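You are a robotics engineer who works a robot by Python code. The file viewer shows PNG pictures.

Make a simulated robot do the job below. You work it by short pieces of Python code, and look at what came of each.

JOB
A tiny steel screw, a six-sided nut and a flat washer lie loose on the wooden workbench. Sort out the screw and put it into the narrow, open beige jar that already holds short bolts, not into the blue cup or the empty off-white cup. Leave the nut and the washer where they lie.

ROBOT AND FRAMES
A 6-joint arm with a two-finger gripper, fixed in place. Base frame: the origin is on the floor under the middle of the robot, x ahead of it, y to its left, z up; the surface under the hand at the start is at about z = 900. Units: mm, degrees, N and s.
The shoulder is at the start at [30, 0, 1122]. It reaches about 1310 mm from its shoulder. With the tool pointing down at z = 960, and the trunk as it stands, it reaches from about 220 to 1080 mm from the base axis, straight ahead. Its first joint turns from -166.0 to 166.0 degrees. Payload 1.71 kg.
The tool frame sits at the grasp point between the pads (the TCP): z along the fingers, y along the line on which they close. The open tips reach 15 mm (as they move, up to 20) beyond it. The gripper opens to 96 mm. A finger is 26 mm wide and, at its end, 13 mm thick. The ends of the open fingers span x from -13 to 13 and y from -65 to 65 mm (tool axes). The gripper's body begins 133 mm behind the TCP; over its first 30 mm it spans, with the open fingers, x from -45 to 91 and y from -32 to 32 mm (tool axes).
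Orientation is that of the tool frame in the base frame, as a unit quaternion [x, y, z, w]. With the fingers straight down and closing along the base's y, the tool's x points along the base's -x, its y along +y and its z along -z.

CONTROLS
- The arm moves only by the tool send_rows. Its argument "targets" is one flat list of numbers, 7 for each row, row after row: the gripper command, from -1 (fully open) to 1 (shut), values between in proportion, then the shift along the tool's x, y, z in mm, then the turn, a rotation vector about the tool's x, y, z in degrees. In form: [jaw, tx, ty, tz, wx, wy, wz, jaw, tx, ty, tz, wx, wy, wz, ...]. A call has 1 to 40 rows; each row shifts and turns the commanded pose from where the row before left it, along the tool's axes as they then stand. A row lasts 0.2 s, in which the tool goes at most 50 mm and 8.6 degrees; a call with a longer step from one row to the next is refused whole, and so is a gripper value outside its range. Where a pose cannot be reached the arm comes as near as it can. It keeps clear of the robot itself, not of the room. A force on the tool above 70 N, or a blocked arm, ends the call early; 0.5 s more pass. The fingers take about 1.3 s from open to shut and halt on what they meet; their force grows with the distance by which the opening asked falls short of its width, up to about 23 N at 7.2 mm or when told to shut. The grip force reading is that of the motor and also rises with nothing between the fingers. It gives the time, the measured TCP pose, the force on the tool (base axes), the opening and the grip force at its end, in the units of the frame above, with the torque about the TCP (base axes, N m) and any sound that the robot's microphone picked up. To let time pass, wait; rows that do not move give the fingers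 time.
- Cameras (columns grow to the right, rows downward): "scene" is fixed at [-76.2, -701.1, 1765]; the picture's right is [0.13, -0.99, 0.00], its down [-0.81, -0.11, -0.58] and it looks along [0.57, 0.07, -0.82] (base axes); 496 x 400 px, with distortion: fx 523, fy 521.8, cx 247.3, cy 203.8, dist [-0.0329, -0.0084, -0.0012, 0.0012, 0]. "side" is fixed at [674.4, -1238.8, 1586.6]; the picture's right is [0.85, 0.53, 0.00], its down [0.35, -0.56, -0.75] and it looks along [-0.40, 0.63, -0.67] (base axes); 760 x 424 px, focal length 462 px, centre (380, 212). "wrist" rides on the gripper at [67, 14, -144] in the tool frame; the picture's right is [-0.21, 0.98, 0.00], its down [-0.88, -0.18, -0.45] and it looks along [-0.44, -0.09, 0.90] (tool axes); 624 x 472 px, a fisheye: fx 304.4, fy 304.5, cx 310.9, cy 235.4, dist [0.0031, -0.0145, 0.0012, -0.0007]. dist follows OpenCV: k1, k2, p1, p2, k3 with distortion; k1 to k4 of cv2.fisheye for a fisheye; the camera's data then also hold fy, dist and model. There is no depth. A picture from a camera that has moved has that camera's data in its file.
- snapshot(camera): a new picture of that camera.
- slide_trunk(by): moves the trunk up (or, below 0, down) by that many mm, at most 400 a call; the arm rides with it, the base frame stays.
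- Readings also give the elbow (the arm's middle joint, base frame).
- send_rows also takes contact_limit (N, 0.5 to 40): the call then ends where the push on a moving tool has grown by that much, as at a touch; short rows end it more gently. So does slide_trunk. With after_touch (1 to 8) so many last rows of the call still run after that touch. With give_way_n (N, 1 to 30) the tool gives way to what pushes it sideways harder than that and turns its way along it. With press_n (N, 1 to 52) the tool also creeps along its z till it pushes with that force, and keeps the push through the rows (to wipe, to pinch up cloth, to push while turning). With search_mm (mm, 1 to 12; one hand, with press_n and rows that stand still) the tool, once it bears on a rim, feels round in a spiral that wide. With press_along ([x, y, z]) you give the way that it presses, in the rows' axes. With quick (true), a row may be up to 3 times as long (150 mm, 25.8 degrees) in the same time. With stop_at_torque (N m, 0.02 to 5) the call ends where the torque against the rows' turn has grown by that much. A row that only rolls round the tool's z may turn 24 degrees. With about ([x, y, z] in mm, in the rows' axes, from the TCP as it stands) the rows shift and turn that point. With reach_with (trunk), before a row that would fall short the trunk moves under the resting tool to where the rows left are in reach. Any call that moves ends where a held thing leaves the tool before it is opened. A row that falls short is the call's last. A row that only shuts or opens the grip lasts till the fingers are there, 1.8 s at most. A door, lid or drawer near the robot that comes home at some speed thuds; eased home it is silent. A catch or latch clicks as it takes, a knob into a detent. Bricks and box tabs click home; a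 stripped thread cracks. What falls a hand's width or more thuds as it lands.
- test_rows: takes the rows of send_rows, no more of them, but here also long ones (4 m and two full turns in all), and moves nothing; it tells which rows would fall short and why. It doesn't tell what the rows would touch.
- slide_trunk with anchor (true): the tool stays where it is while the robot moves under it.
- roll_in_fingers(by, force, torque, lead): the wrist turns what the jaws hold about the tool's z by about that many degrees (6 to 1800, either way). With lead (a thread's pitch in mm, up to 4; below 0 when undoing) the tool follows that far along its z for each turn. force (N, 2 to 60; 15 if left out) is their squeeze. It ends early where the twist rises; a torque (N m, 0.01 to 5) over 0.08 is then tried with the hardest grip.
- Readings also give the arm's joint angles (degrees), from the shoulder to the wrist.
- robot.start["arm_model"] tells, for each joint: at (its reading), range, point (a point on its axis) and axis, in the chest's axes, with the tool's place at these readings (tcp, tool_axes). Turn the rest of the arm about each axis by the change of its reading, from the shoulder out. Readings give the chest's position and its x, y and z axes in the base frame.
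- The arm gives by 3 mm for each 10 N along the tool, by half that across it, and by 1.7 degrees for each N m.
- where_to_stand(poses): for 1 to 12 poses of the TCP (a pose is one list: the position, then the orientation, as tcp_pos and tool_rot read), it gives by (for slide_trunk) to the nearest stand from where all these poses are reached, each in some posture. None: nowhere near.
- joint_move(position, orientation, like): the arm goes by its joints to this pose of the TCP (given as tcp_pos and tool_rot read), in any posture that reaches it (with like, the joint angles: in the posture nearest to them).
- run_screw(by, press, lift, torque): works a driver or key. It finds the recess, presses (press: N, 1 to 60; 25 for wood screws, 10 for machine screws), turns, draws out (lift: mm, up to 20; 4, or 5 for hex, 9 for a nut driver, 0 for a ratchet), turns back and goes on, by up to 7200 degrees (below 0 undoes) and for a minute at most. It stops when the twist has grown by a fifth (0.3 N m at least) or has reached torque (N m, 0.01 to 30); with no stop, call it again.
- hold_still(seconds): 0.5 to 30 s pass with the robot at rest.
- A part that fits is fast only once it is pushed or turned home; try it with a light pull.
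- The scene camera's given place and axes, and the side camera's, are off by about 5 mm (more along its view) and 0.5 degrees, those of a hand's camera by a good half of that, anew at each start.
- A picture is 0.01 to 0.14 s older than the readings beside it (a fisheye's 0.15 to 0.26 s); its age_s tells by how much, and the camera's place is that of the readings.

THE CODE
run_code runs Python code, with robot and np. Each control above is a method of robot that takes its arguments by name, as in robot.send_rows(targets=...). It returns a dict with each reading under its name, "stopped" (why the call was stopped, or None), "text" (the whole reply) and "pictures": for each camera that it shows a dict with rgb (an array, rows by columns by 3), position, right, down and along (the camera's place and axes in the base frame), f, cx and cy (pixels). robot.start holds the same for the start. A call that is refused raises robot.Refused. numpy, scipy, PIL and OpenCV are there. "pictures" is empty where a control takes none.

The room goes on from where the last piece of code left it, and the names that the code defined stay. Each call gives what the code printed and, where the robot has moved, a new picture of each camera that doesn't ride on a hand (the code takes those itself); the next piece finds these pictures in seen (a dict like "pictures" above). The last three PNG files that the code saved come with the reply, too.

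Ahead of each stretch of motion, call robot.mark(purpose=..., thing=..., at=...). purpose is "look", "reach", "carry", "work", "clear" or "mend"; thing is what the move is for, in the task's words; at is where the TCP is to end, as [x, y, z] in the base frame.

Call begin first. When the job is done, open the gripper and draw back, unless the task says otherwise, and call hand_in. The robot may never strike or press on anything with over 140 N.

Request:
begin()

```text
The code runs in /workdir/runs/start0.
time: 0.0
tcp_pos: [293.9, -434.8, 1238.9]
tool_rot: [0.0, 1.0, -0.001, -0.001]
force: [0.0, 0.3, -0.6]
ft_torque: [-0.01, 0.02, 0.01]
opening: 95.8
finger_force: 0.1
joint angles: [60.8, -5.5, 0.0, 105.5, 0.7, 89.5, -60.8]
elbow: [8.0, 41.0, 1618.3]
trunk travel left (down, up): [-289.0, 101.0]
chest position: [17.5, -0.2, 1122.2]
chest axes: [[0.9999, 0.0003, -0.0155], [-0.0003, 1.0, 0.0], [0.0155, 0.0, 0.9999]]
at 0 s; pictures: scene, side
```

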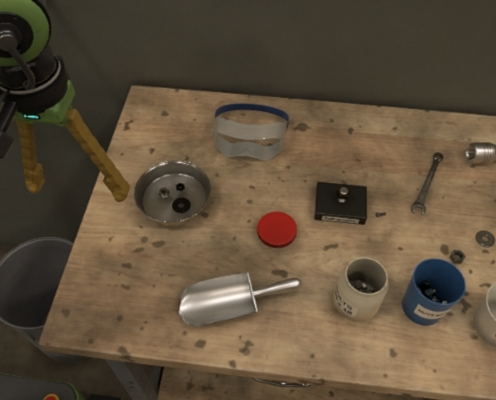

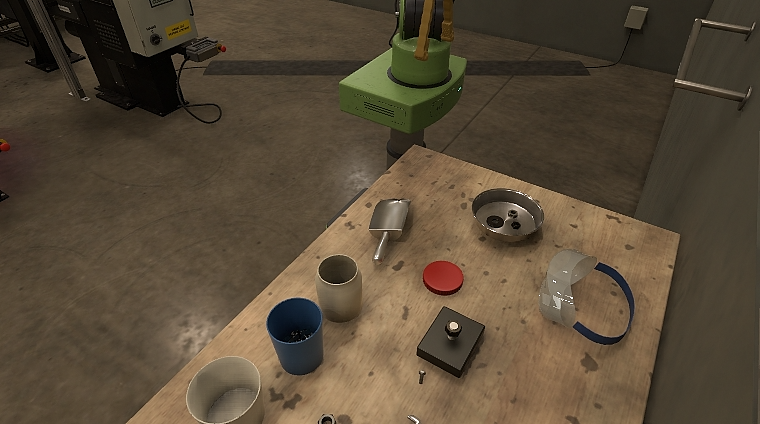

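```python
from PIL import Image
import cv2
print({k:v for k,v in robot.start.items() if k not in('pictures','text')})
P=robot.start['pictures']
for k,p in P.items():
    print(k,{a:b for a,b in p.items() if a!='rgb'})
def save(p,name,box=None,s=3):
    im=Image.fromarray(p['rgb'])
    if box: im=im.crop(box)
    im.resize((int(im.width*s),int(im.height*s)),Image.BICUBIC).save(name)
save(P['scene'],'a.png',(296,140,496,360),5)
save(P['side'],'b.png',(240,240,520,424),4)
w=robot.snapshot(camera='wrist')
print(w.keys())
W=w['pictures']['wrist']
print({a:b for a,b in W.items() if a!='rgb'})
save(W,'c.png',None,2)
```

```text
{'stopped': None, 'time': 0.0, 'tcp_pos': [293.9, -434.8, 1238.9], 'tool_rot': [0.0, 1.0, -0.001, -0.001], 'force': [0.0, 0.3, -0.6], 'ft_torque': [-0.01, 0.02, 0.01], 'opening': 95.8, 'finger_force': 0.1, 'joint angles': [60.8, -5.5, 0.0, 105.5, 0.7, 89.5, -60.8], 'elbow': [8.0, 41.0, 1618.3], 'trunk travel left (down, up)': [-289.0, 101.0], 'chest position': [17.5, -0.2, 1122.2], 'chest axes': [[0.9999, 0.0003, -0.0155], [-0.0003, 1.0, 0.0], [0.0155, 0.0, 0.9999]], 'arm_model': {'at': [60.83, -5.47, 0.0, 105.53, 0.68, 89.51, -60.84], 'range': [[-164.0, 164.0], [-52.0, 84.0], [0.0, 0.0], [28.0, 167.0], [-164.0, 164.0], [-115.0, 115.0], [-172.0, 172.0]], 'point': [[15.3, 0.0, -177.4], [12.6, 0.0, 0.6], [3.3, 12.5, 149.6], [-18.4, 41.6, 497.1], [199.9, -346.1, 377.2], [248.7, -433.4, 377.9], [250.6, -433.5, 312.9]], 'axis': [[0.0155, 0.0, -0.9999], [0.0, 0.0, 0.0], [0.0, 0.0, 0.0], [0.0, 0.0, 0.0], [0.4873, -0.8732, 0.0076], [0.8728, 0.4874, 0.0254], [0.03, -0.0017, -0.9996]], 'slides': [False, False, False, False, False, False, False], 'tcp': [256.2, -433.8, 126.0], 'tool_axes': [[-0.9996, -0.0001, -0.03], [-0.0001, 1.0, -0.0017], [0.03, -0.0017, -0.9996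]]}}
scene {'position': array([ -76.2, -701.1, 1765. ]), 'right': array([ 0.1293, -0.9916,  0.    ]), 'down': array([-0.8099, -0.1056, -0.577 ]), 'along': array([ 0.5721,  0.0746, -0.8168]), 'f': 523.0, 'cx': 247.3, 'cy': 203.8, 'fy': 521.8, 'dist': array([-0.0329, -0.0084, -0.0012,  0.0012,  0.    ]), 'model': 'radial', 'age_s': 0.06}
wrist {'position': array([ 227.4, -419. , 1383.4]), 'right': array([ 0.2065,  0.9784, -0.0022]), 'down': array([ 0.8763, -0.1839,  0.4452]), 'along': array([ 0.4352, -0.0939, -0.8955]), 'f': 304.4, 'cx': 310.9, 'cy': 235.4, 'fy': 304.5, 'dist': array([ 0.0031, -0.0145,  0.0012, -0.0007]), 'model': 'fisheye', 'age_s': 0.22}
side {'position': array([  674.4, -1238.8,  1586.6]), 'right': array([0.8474, 0.5309, 0.    ]), 'down': array([ 0.3533, -0.5639, -0.7465]), 'along': array([-0.3963,  0.6326, -0.6654]), 'f': 461.8, 'cx': 380.0, 'cy': 212.0, 'age_s': 0.074}
dict_keys(['stopped', 'text', 'taken', 'pictures'])
{'position': array([ 227.4, -419. , 1383.4]), 'right': array([ 0.2065,  0.9784, -0.0022]), 'down': array([ 0.8763, -0.1839,  0.4452]), 'along': array([ 0.4352, -0.0939, -0.8955]), 'f': 304.4, 'cx': 310.9, 'cy': 235.4, 'fy': 304.5, 'dist': array([ 0.0031, -0.0145,  0.0012, -0.0007]), 'model': 'fisheye', 'age_s': 0.22}
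at 0 s; pictures: a.png, b.png, c.png
```

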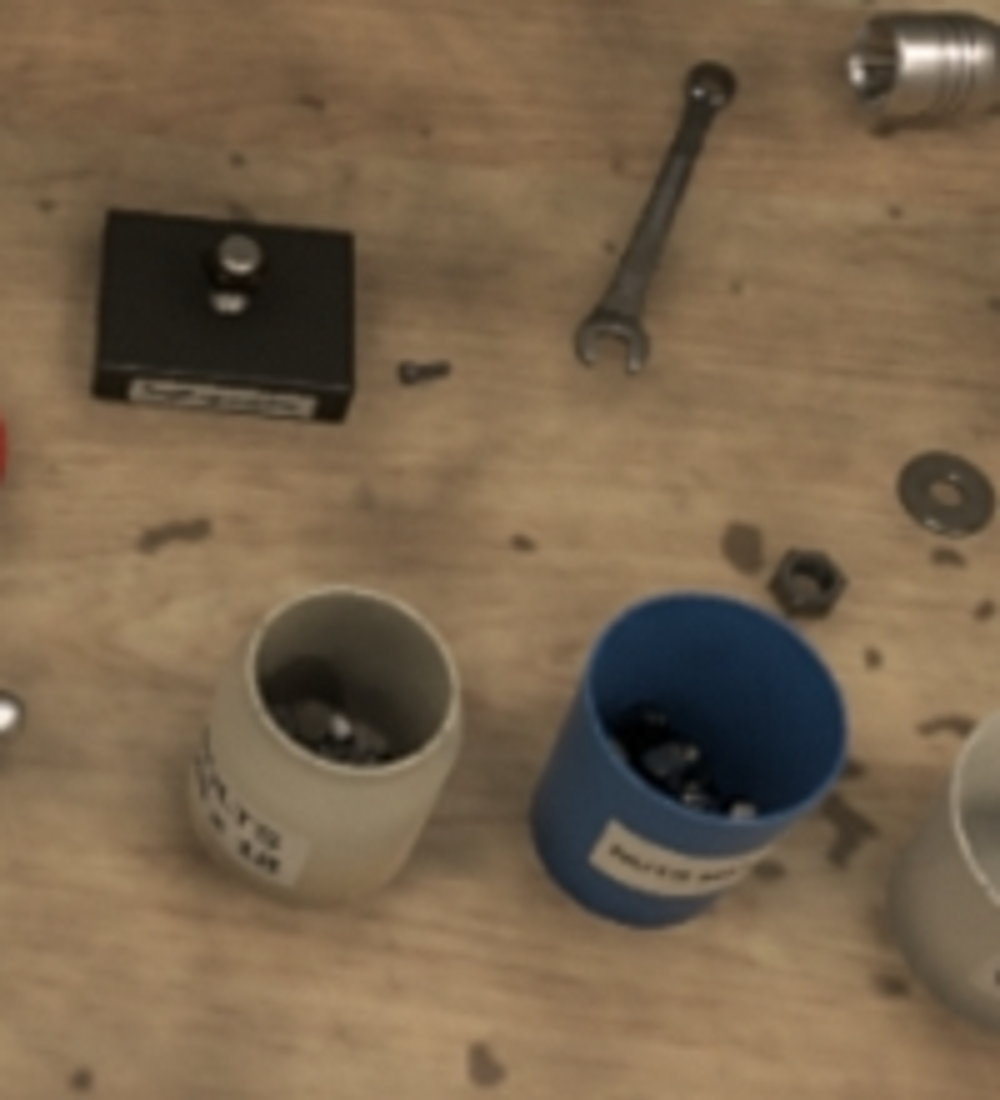

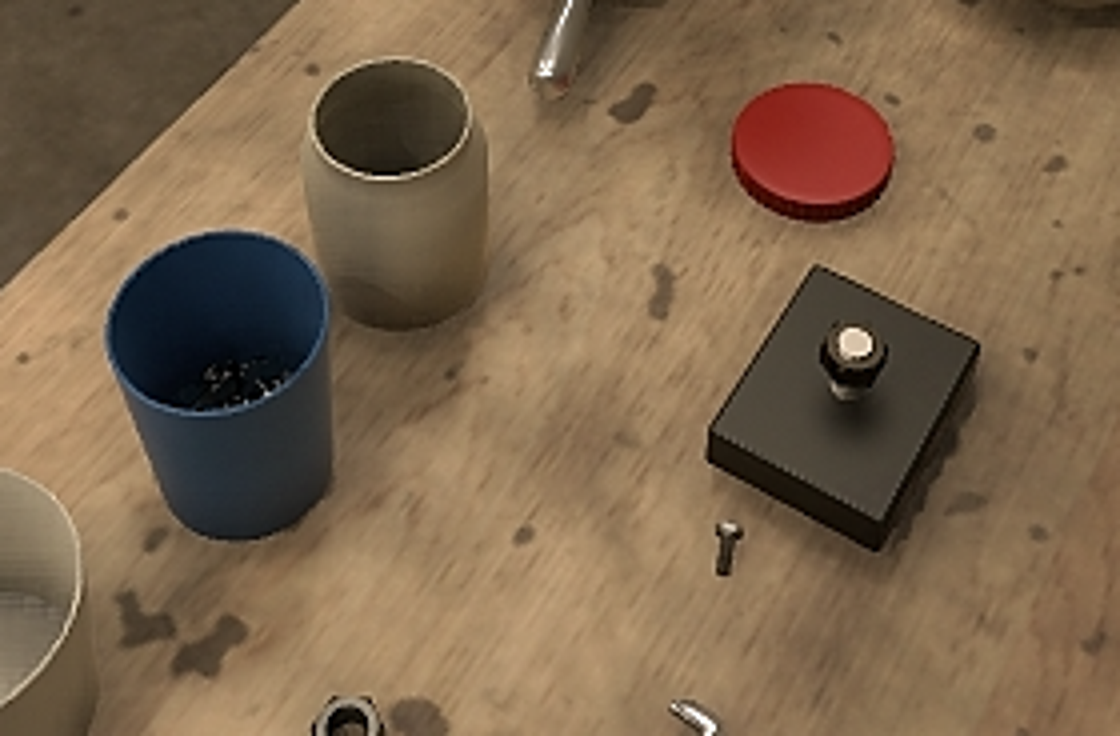

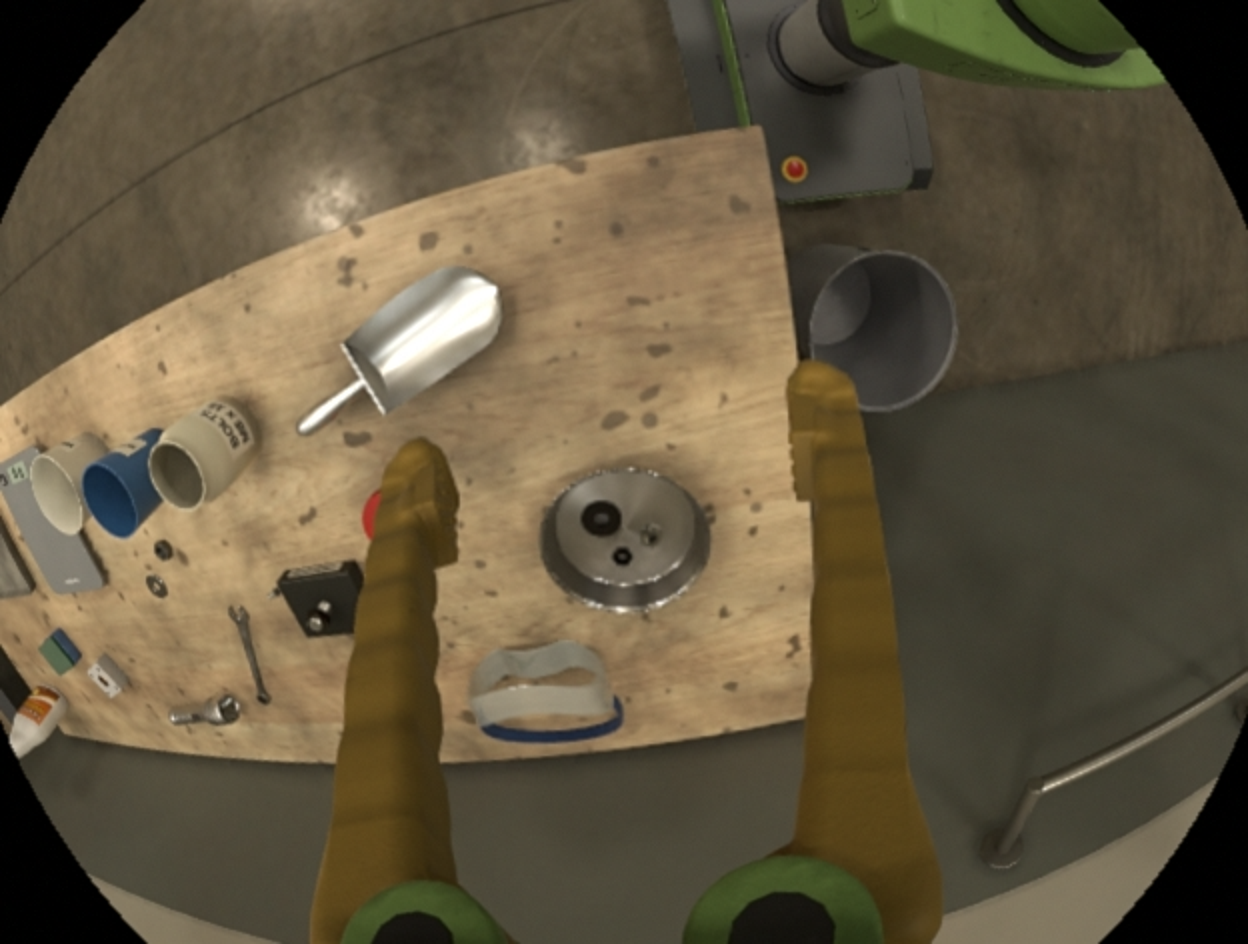

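```python
from scipy.spatial.transform import Rotation as Rot
def ray(p,u,v):
    K=np.array([[p['f'],0,p['cx']],[0,p.get('fy',p['f']),p['cy']],[0,0,1.]])
    pt=np.array([[[u,v]]],float)
    if p.get('model')=='fisheye':
        x,y=cv2.fisheye.undistortPoints(pt,K,np.array(p['dist'],float))[0,0]
    elif 'dist' in p:
        x,y=cv2.undistortPoints(pt,K,np.array(p['dist'],float))[0,0]
    else:
        x,y=(u-p['cx'])/p['f'],(v-p['cy'])/p['f']
    d=x*np.array(p['right'])+y*np.array(p['down'])+np.array(p['along'])
    return np.array(p['position'],float),d/np.linalg.norm(d)
def proj(p,X):
    X=np.atleast_2d(np.array(X,float))-p['position']
    c=np.stack([X@p['right'],X@p['down'],X@p['along']],1)
    K=np.array([[p['f'],0,p['cx']],[0,p.get('fy',p['f']),p['cy']],[0,0,1.]])
    if p.get('model')=='fisheye':
        return cv2.fisheye.projectPoints(c[None],np.zeros(3),np.zeros(3),K,np.array(p['dist'],float))[0].reshape(-1,2)
    return cv2.projectPoints(c,np.zeros(3),np.zeros(3),K,np.array(p.get('dist',np.zeros(5)),float))[0].reshape(-1,2)
def onz(p,u,v,z):
    o,d=ray(p,u,v); return o+d*(z-o[2])/d[2]
def tri(*obs):
    A=np.zeros((3,3));b=np.zeros(3);rs=[]
    for p,u,v in obs:
        o,d=ray(p,u,v);M=np.eye(3)-np.outer(d,d);A+=M;b+=M@o;rs.append((o,M))
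    X=np.linalg.solve(A,b)
    return X.round(1),[round(float(np.linalg.norm(M@(X-o))),1) for o,M in rs]
S=P['scene'];D=P['side'];W0=W
sa=lambda x,y:(S,296+x/5-.5,140+y/5-.5)
sb=lambda x,y:(D,240+x/4-.5,240+y/4-.5)
sc=lambda x,y:(W0,x/2-.5,y/2-.5)
print('head',tri(sa(407,373),sb(729,531)))
print('tip',tri(sa(449,369),sb(724,574)))
print('jar rim',tri(sa(353,680),sb(391,119)),tri(sa(353,680),sb(391,119),sc(178,476)))
print('blue rim',tri(sa(717,706),sb(218,322)))
print('nut',tri(sa(808,578),sb(348,718),sc(164,550)))
print('block',tri(sa(351,390),sb(709,430)),tri(sa(354,233),sb(883,521)),tri(sa(108,211),sb(980,343)),tri(sa(95,368),sb(817,265)))
print('stains',tri(sa(522,543),sb(523,535)),tri(sa(175,534),sb(661,291)),tri(sa(175,534),sb(661,291),sc(307,516)))
for z in (895,900,905):
    print(z,onz(*sa(407,373),z),onz(*sa(449,369),z),onz(*sb(729,531),z),onz(*sb(724,574),z))
```

```text
head (array([ 530.7, -881.7,  908.5]), [1.6, 1.6])
tip (array([ 536.8, -898.3,  906.4]), [0.9, 0.9])
jar rim (array([ 341.4, -842.2, 1001.1]), [0.1, 0.1]) (array([ 340.3, -841.5,  999.5]), [1.9, 0.5, 2.1])
blue rim (array([ 346.3, -959.5, 1002.3]), [0.3, 0.3])
nut (array([  448.9, -1025.2,   914.2]), [4.2, 0.6, 4.0])
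block (array([ 506.9, -856.4,  926.7]), [1.7, 1.7]) (array([ 583.2, -856.9,  928. ]), [1.2, 1.2]) (array([ 583.3, -758.5,  925.4]), [1.5, 1.5]) (array([ 506.7, -757.7,  923.8]), [1.4, 1.4])
stains (array([ 460.7, -925. ,  904.1]), [1.1, 1.1]) (array([ 448.4, -793.3,  903.4]), [0.8, 0.8]) (array([ 447. , -793.3,  902.7]), [2.2, 0.8, 2.7])
895 [ 541.55343852 -883.36251833  895.        ] [ 545.69860783 -900.21439091  895.        ] [ 526.95216655 -876.02120764  895.        ] [ 534.02762664 -893.40926745  895.        ]
900 [ 538.00313141 -882.31503259  900.        ] [ 542.1244779  -899.07005533  900.        ] [ 528.01815724 -878.64395773  900.        ] [ 535.04246451 -895.9063086   900.        ]
905 [ 534.45282429 -881.26754685  905.        ] [ 538.55034797 -897.92571975  905.        ] [ 529.08414794 -881.26670782  905.        ] [ 536.05730237 -898.40334976  905.        ]
at 0 s; pictures: none, as the robot has not moved
```

```python
from scipy.spatial.transform import Slerp
def Rdown(yaw):  # yaw: heading of tool y in base (deg)
    a=np.radians(yaw); y=np.array([np.cos(a),np.sin(a),0]); z=np.array([0,0,-1.]); x=np.cross(y,z)
    return Rot.from_matrix(np.stack([x,y,z],1))
jaw=lambda o: float(np.clip(1-2*o/96,-1,1))
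def rows_from(p0,R0,poses,jaws):
    out=[];p=np.array(p0,float);R=R0
    for (q,Q),j in zip(poses,jaws):
        t=R.inv().apply(np.array(q)-p); w=(R.inv()*Q).as_rotvec(degrees=True)
        out+= [float(j),*map(float,t),*map(float,w)]; p=np.array(q,float);R=Q
    return out
def ease(n):
    t=np.arange(1,n+1)/n; return t*t*(3-2*t)
def bez(c,s):
    c=[np.array(x,float) for x in c]
    while len(c)>1: c=[(1-s)*a+s*b for a,b in zip(c[:-1],c[1:])]
    return c[0]
def plan(st,ctrl,R1,n,j0,j1):
    p0=np.array(st['tcp_pos']);R0=Rot.from_quat(st['tool_rot'])
    sl=Slerp([0,1],Rot.concatenate([R0,R1])); ss=ease(n)
    poses=[(bez([p0]+list(ctrl),s),sl(s)) for s in ss]
    return rows_from(p0,R0,poses,[j0+(j1-j0)*s for s in ss])
st=robot.start
Rg=Rdown(18)
print(Rg.as_quat())
print(robot.where_to_stand(poses=[[533,-889,915,*Rg.as_quat()],[533,-889,1050,*Rg.as_quat()],[341,-842,1030,*Rg.as_quat()]])['text'])
rows=plan(st,[[500,-830,1120],[533,-889,1000]],Rg,20,-1,jaw(32))
print(np.abs(np.array(rows).reshape(-1,7)).max(0), np.linalg.norm(np.array(rows).reshape(-1,7)[:,1:4],axis=1).max())
print(robot.test_rows(targets=rows+[jaw(32),0,0,45,0,0,0]*2)['text'])
```

```text
[0.58778525 0.80901699 0.         0.        ]
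by: None
[9.90333333e-01 3.49882548e+01 3.49043471e+01 1.78631549e+01
 1.27896785e-02 2.02568607e-03 5.38199621e+00] 48.81956856666436
every row is in reach
at 0 s; pictures: scene, side
```

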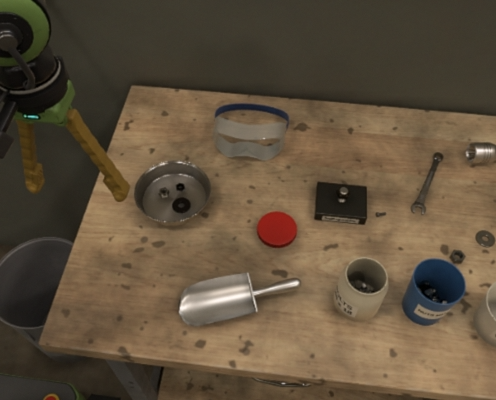

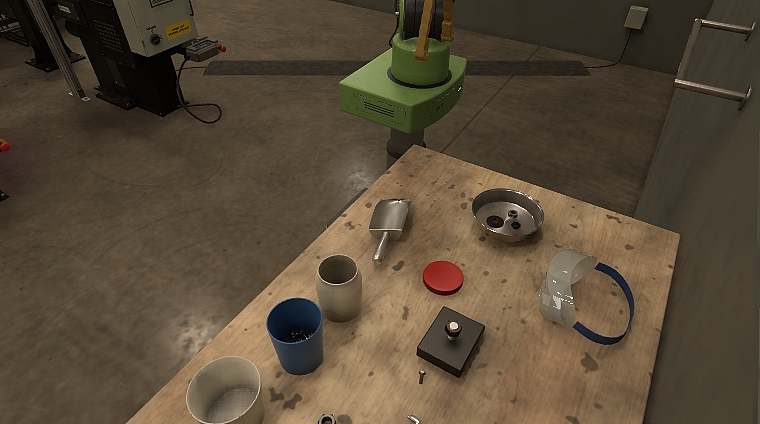

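```python
for p in ([533,-889,915],[533,-889,1000],[533,-889,1050],[341,-842,1030]):
    print(p,robot.where_to_stand(poses=[[*p,*Rg.as_quat()]])['text'])
ex=rows_from([533,-889,1000],Rg,[([533,-889,915],Rg),([540,-900,915],Rg),([533,-889,1000],Rg),([341,-842,1060],Rg),([341,-842,1000],Rg)],[0]*5)
print(robot.test_rows(targets=rows+ex)['text'])
ex=rows_from([533,-889,1000],Rg,[([533+5.1*i,-889-8.6*i,915],Rg) for i in range(10)],[0]*10)
print(robot.test_rows(targets=rows+ex)['text'])
```

```text
[533, -889, 915] by: None
[533, -889, 1000] by: None
[533, -889, 1050] by: None
[341, -842, 1030] by: 100.0
every row is in reach
would fall short: row 25, 26, 27, 28, 29, 30 (row 25: joint 2 at its end (1 is at the shoulder); short by 4.0 mm and 0.0 degrees; no clear posture reaches the last pose from here; with reach_with the robot looks for a place from which the rows are in reach)
at 0 s; pictures: scene, side
```

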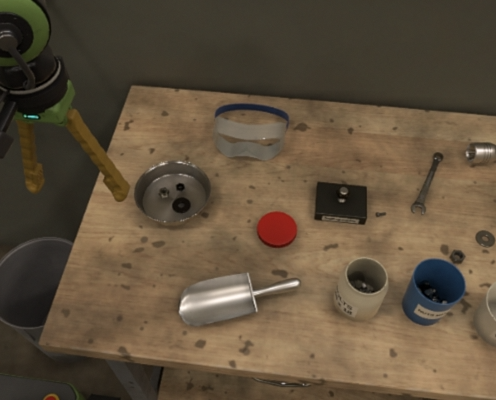

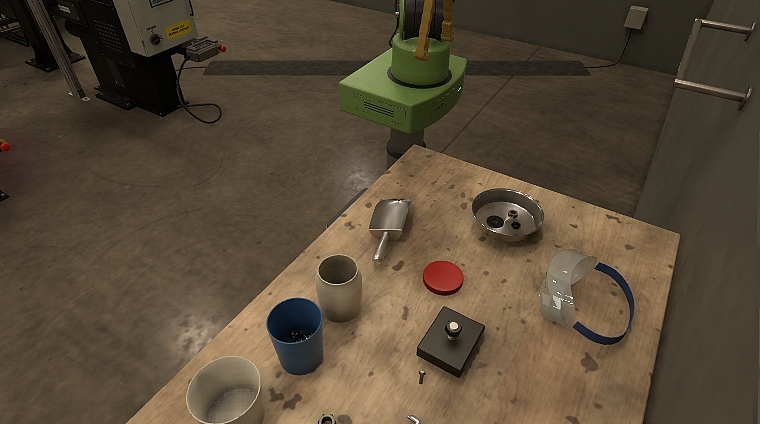

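```python
robot.mark(purpose='reach',thing='tiny steel screw',at=[533,-889,1000])
r=robot.send_rows(targets=rows)
print(r['text'])
import time
time.sleep(0.4)
W1=robot.snapshot(camera='wrist')['pictures']['wrist'];r1=r
print({a:b for a,b in W1.items() if a!='rgb'})
save(W1,'c.png',None,2)
print(proj(W1,[[531,-882,905],[537,-898,903]]))
```

```text
time: 5.2
tcp_pos: [534.3, -886.9, 1002.3]
tool_rot: [0.588, 0.809, 0.0, -0.001]
force: [-0.3, -0.3, 0.2]
ft_torque: [0.04, 0.01, 0.0]
opening: 32.7
finger_force: 0.1
joint angles: [61.4, 65.8, 0.0, 98.0, 0.8, 89.7, 10.6]
elbow: [249.1, -400.9, 1326.9]
joints allow a turn about the tool's z of: [160.0, -180.0]
trunk travel left (down, up): [-289.0, 101.0]
chest position: [17.8, -0.5, 1122.2]
chest axes: [[0.9999, 0.0001, -0.0158], [-0.0001, 1.0, 0.0002], [0.0158, -0.0002, 0.9999]]
{'position': array([ 526.1, -820.7, 1146. ]), 'right': array([ 0.9942,  0.1077, -0.0013]), 'down': array([ 0.097 , -0.8912,  0.443 ]), 'along': array([ 0.0466, -0.4406, -0.8965]), 'f': 304.4, 'cx': 310.9, 'cy': 235.4, 'fy': 304.5, 'dist': array([ 0.0031, -0.0145,  0.0012, -0.0007]), 'model': 'fisheye', 'age_s': 0.232}
[[309.15271531 171.68715673]
 [314.28482399 190.25138503]]
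at 5 s; pictures: scene, side, c.png
```

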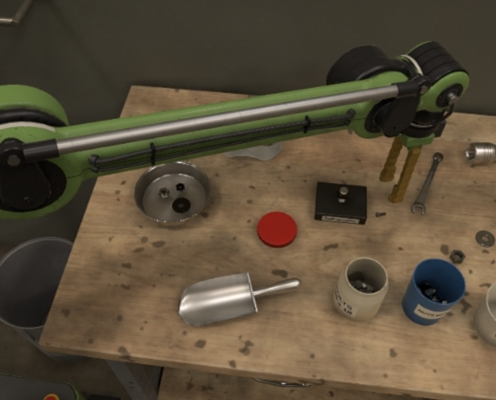

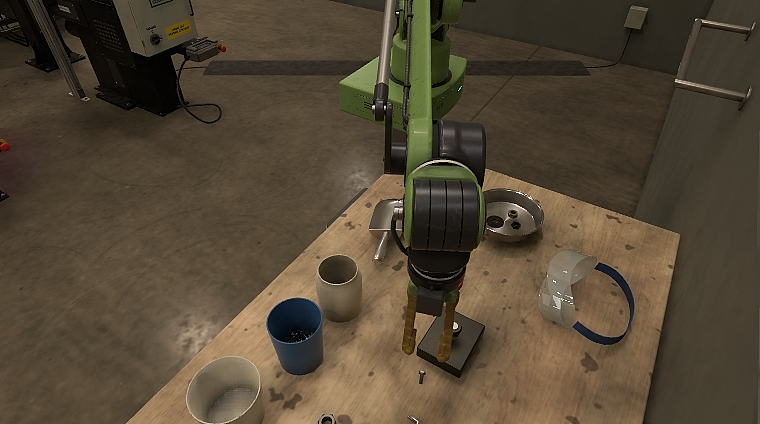

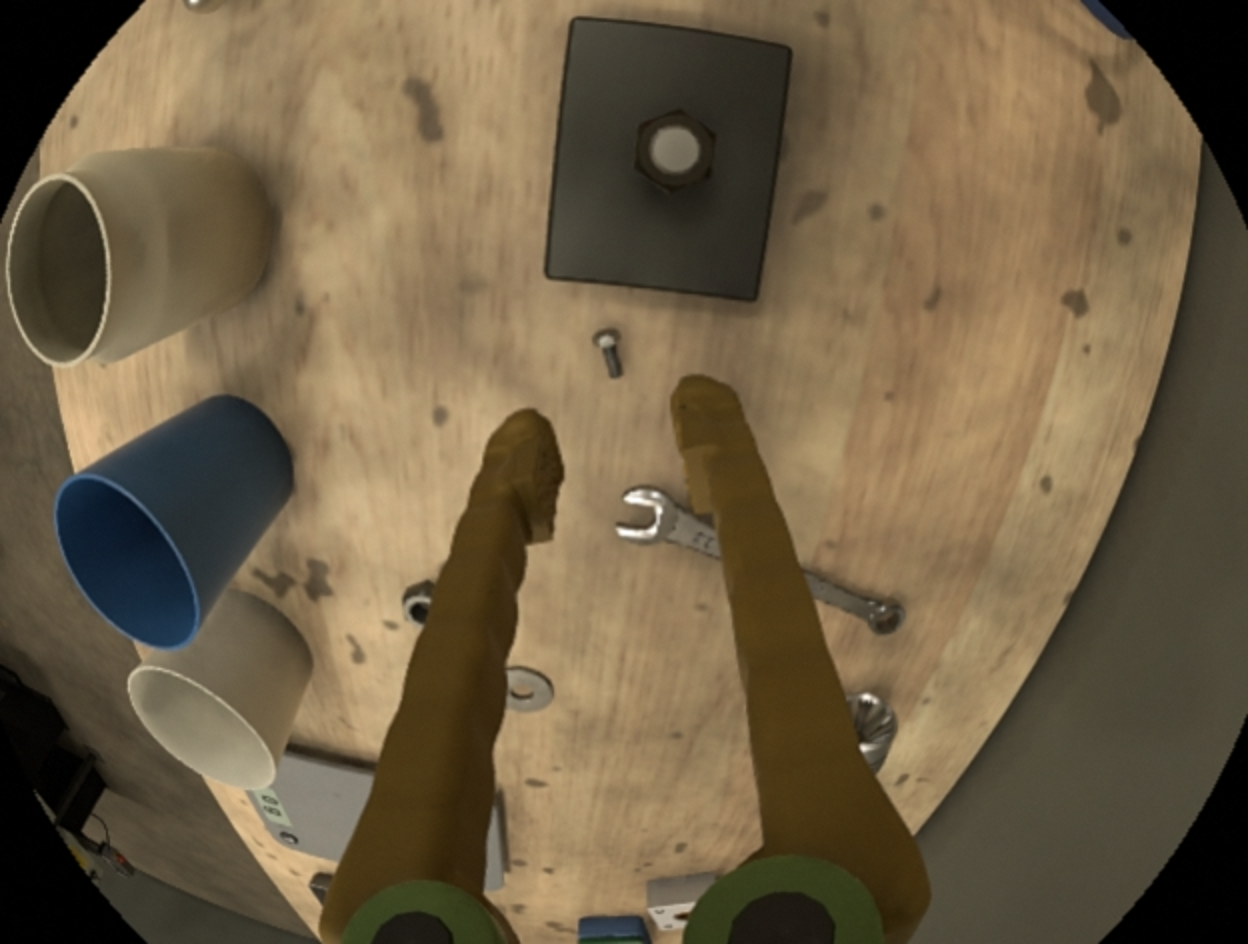

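```python
save(W1,'a.png',(230,140,400,290),7)
S1=seen['scene'];D1=seen['side']
save(D1,'b.png',(385,300,485,400),10)
save(S1,'c.png',(350,140,450,240),10)
w1=lambda x,y:(W1,x/2-.5,y/2-.5)
print('stain',tri(sa(522,543),sb(523,535),w1(440,415)),tri(sa(175,534),sb(661,291),sc(307,516),w1(425,108)), tri(sc(307,516),w1(425,108)))
print('washer',tri(sc(156,587),w1(525,689)))
for z in (900,903,906):
    print(onz(*w1(606,336),z),onz(*w1(616,377),z))
```

```text
stain (array([ 458.8, -923.4,  903.9]), [2.5, 2.4, 3.7]) (array([ 446.2, -792.3,  903.8]), [2.3, 2.3, 2.3, 2.4]) (array([ 444. , -791. ,  904.5]), [1.0, 1.0])
washer (array([  497.2, -1084.5,   906.6]), [2.4, 2.4])
[ 525.28529777 -880.29360867  900.        ] [ 531.23966868 -897.5952281   900.        ]
[ 525.29523316 -879.56685735  903.        ] [ 531.17698979 -896.65748141  903.        ]
[ 525.30516856 -878.84010602  906.        ] [ 531.1143109  -895.71973473  906.        ]
at 5 s; pictures: a.png, b.png, c.png
```

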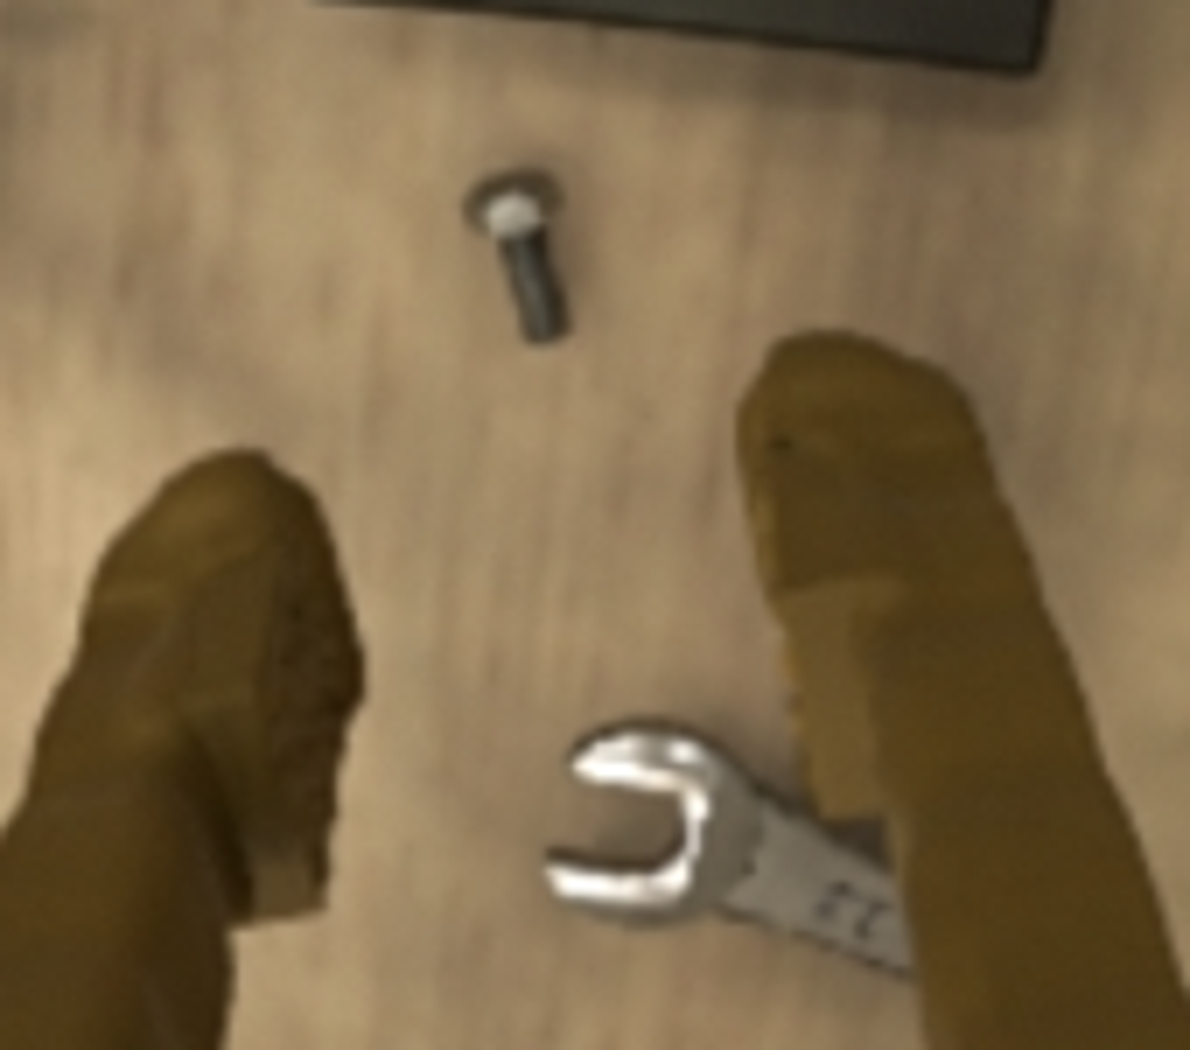

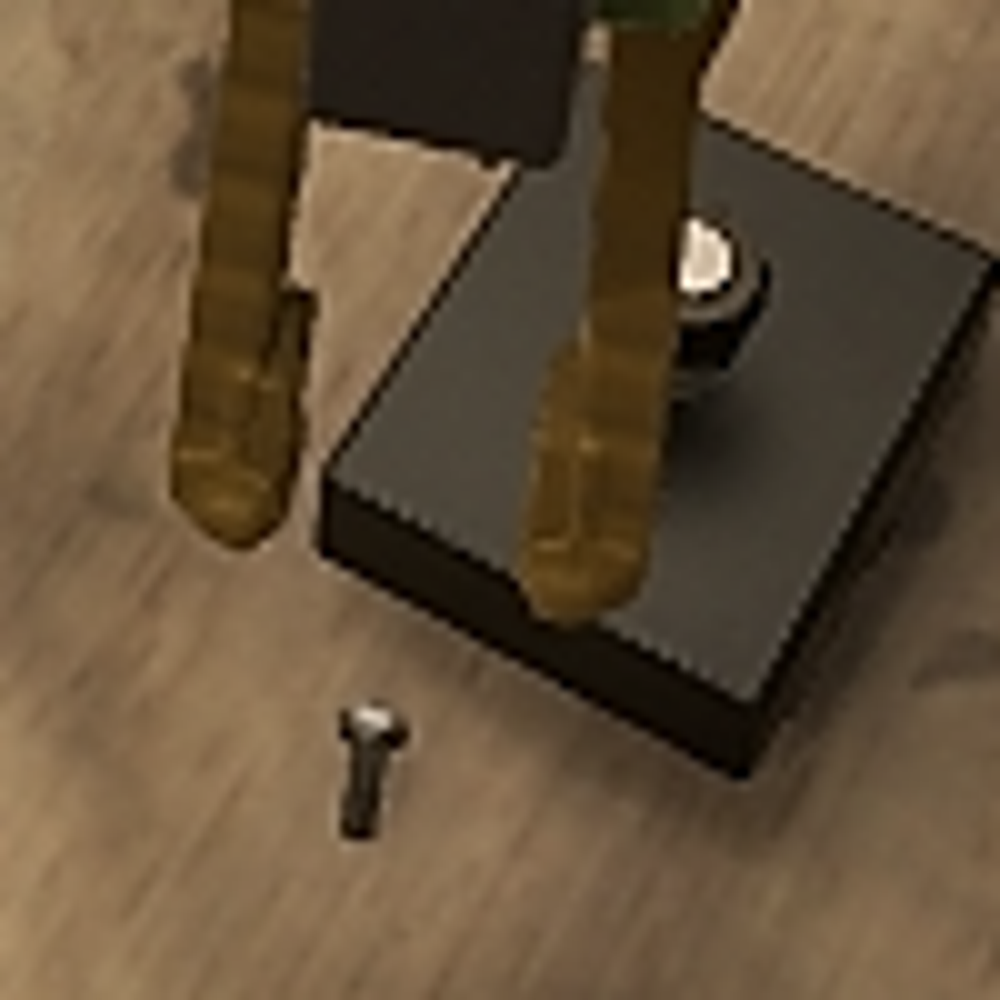

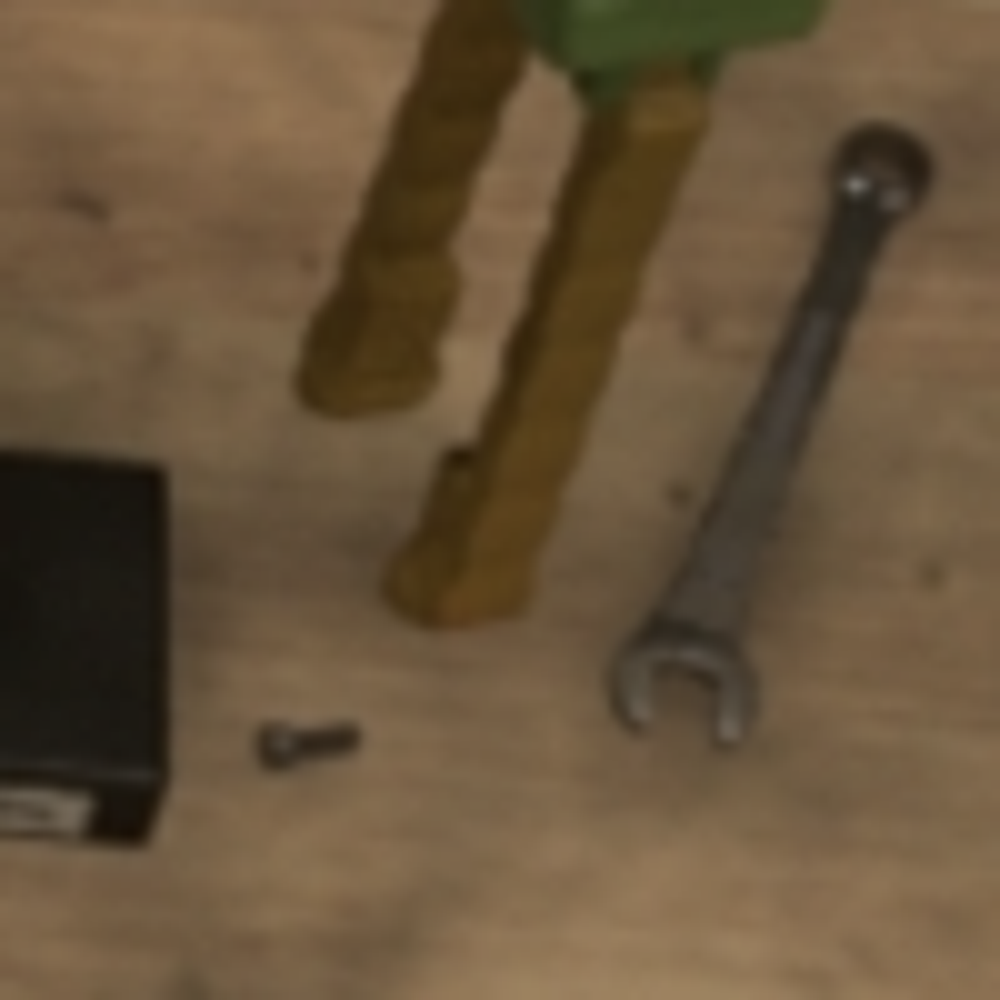

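```python
from PIL import ImageDraw
def T(r,pts): return np.array(r['tcp_pos'])+Rot.from_quat(r['tool_rot']).apply(pts)
def over(p,name,box,s,pts):
    im=Image.fromarray(p['rgb']).crop(box); im=im.resize((im.width*s,im.height*s),Image.BICUBIC);d=ImageDraw.Draw(im)
    for u,v in proj(p,pts):
        x,y=(u+.5-box[0])*s,(v+.5-box[1])*s; d.ellipse([x-3,y-3,x+3,y+3],fill=(0,255,255))
    im.save(name)
def fpts(o):
    h=o/2
    return [[x,s*(h+t),z] for s in(-1,1) for x,t,z in ((0,0,19),(13,0,8),(-13,0,8),(0,0,0),(0,13,19))]+[[0,0,19]]
pts=T(r1,fpts(32.7))
over(W1,'a.png',(230,140,400,290),7,pts);over(D1,'b.png',(385,300,485,400),10,pts);over(S1,'c.png',(350,140,450,240),10,pts)
```

```text
at 5 s; pictures: a.png, b.png, c.png
```

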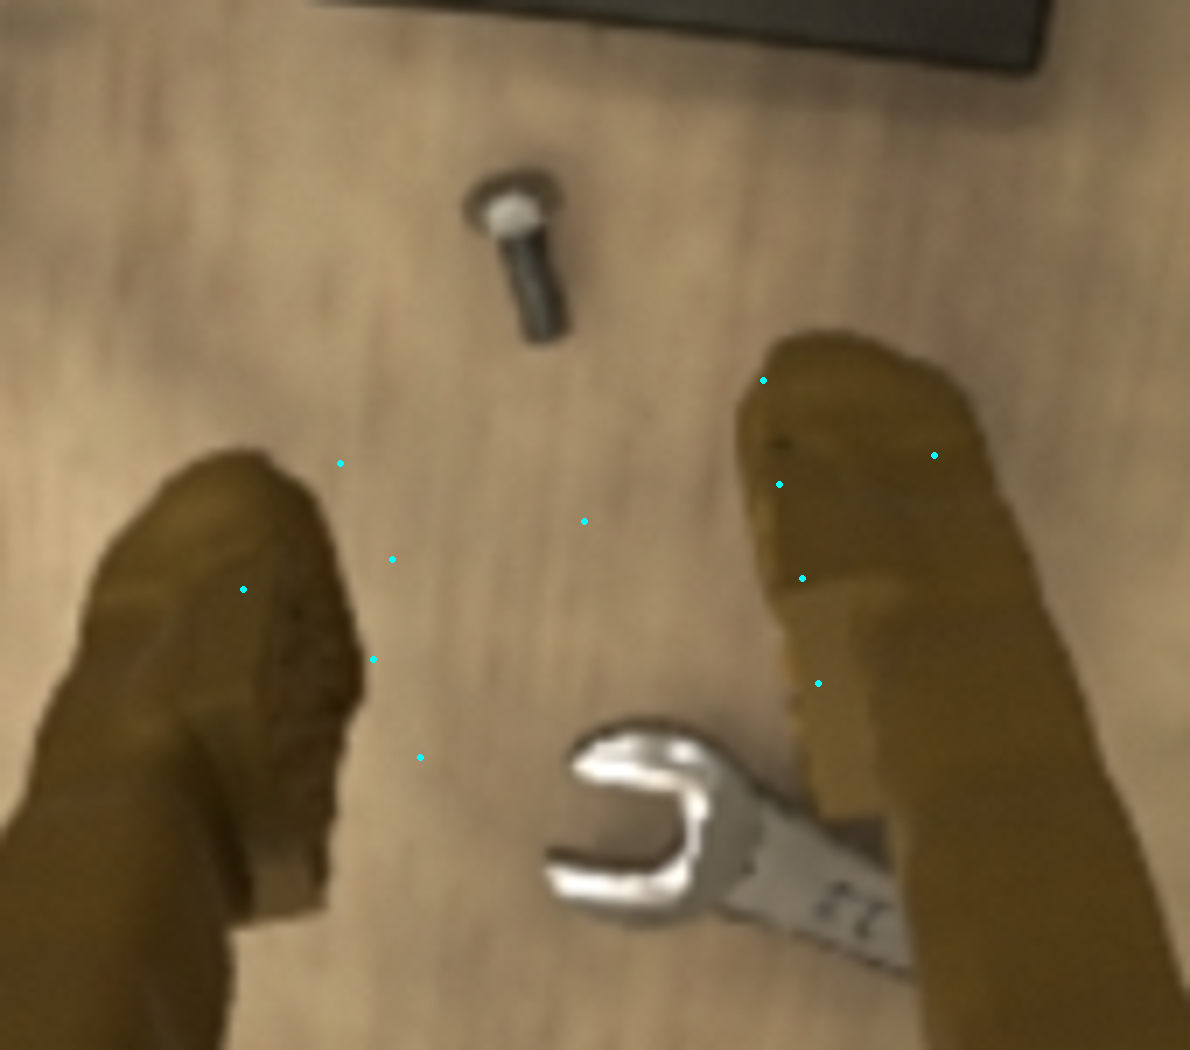

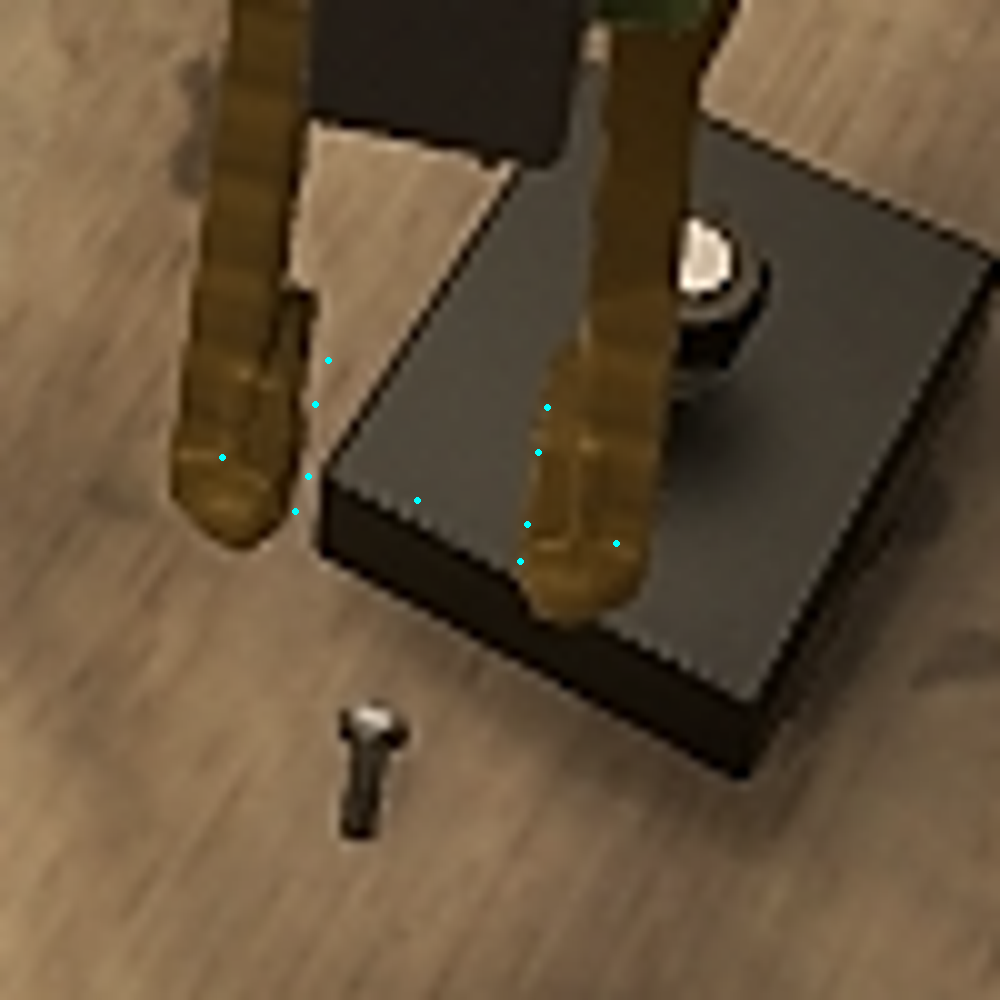

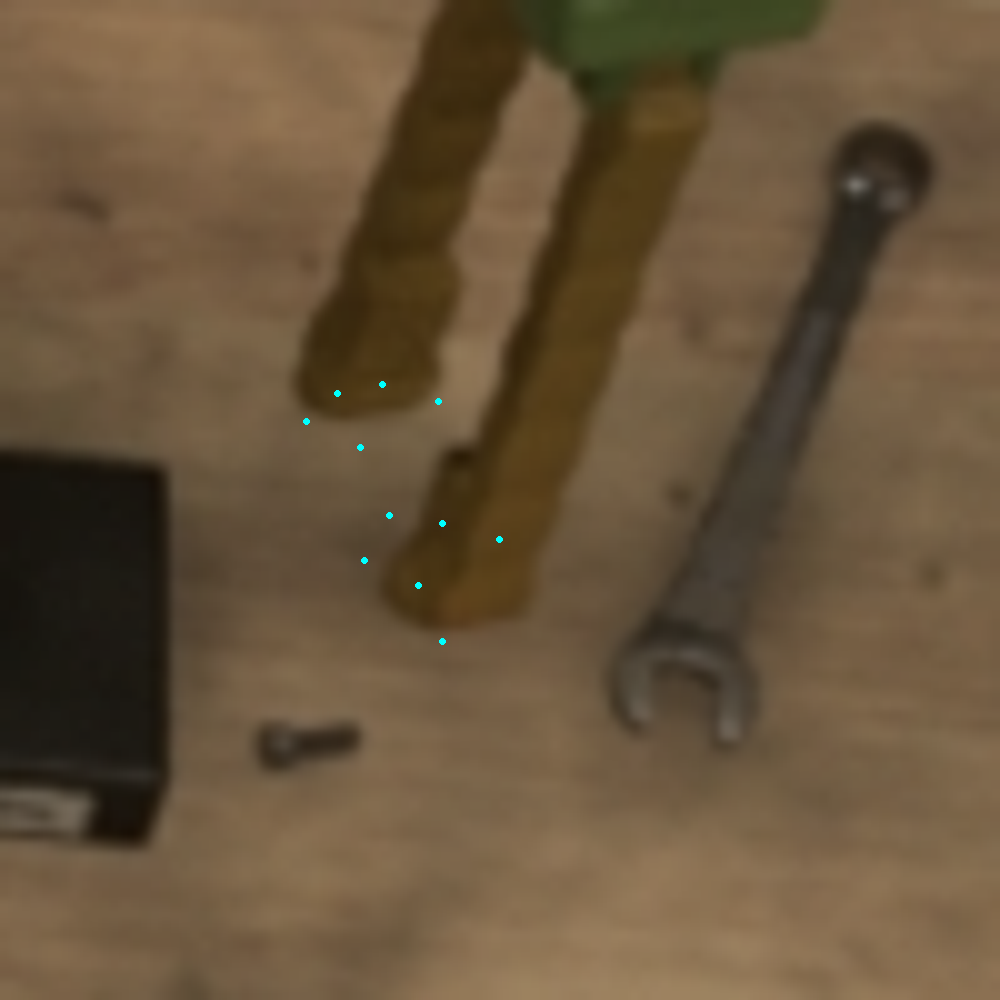

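```python
print(onz(*w1(546,277),922),onz(*w1(755,300),922))
robot.mark(purpose='reach',thing='tiny steel screw',at=[530,-884,938])
rows=plan(r,[[530,-884,965],[530,-884,938]],Rg,6,jaw(32),jaw(25))
r=robot.send_rows(targets=rows);print(r['text'])
time.sleep(0.4)
W2=robot.snapshot(camera='wrist')['pictures']['wrist'];r2=r
D2=robot.snapshot(camera='side')['pictures']['side'];S2=robot.snapshot(camera='scene')['pictures']['scene']
pts=T(r,fpts(r['opening']))
over(W2,'a.png',(230,140,400,290),7,pts);over(D2,'b.png',(375,320,475,420),10,pts);over(S2,'c.png',(340,160,440,260),10,pts)
print(W2['position'])
```

```text
[ 501.14614942 -854.59178402  922.        ] [ 579.18996688 -854.19752044  922.        ]
time: 6.7
tcp_pos: [529.3, -884.6, 936.3]
tool_rot: [0.588, 0.809, -0.001, -0.001]
force: [0.3, 0.4, 0.5]
ft_torque: [0.0, 0.05, -0.03]
opening: 25.8
finger_force: 0.1
joint angles: [61.5, 67.4, 0.0, 104.6, 0.7, 89.6, 10.5]
elbow: [252.3, -405.2, 1313.5]
joints allow a turn about the tool's z of: [160.0, -180.0]
trunk travel left (down, up): [-289.0, 101.0]
chest position: [17.9, -0.5, 1122.2]
chest axes: [[0.9999, 0.0001, -0.0158], [-0.0001, 1.0, 0.0003], [0.0158, -0.0003, 0.9999]]
[ 520.9 -817.4 1080.4]
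at 7 s; pictures: scene, side, a.png, b.png, c.png
```

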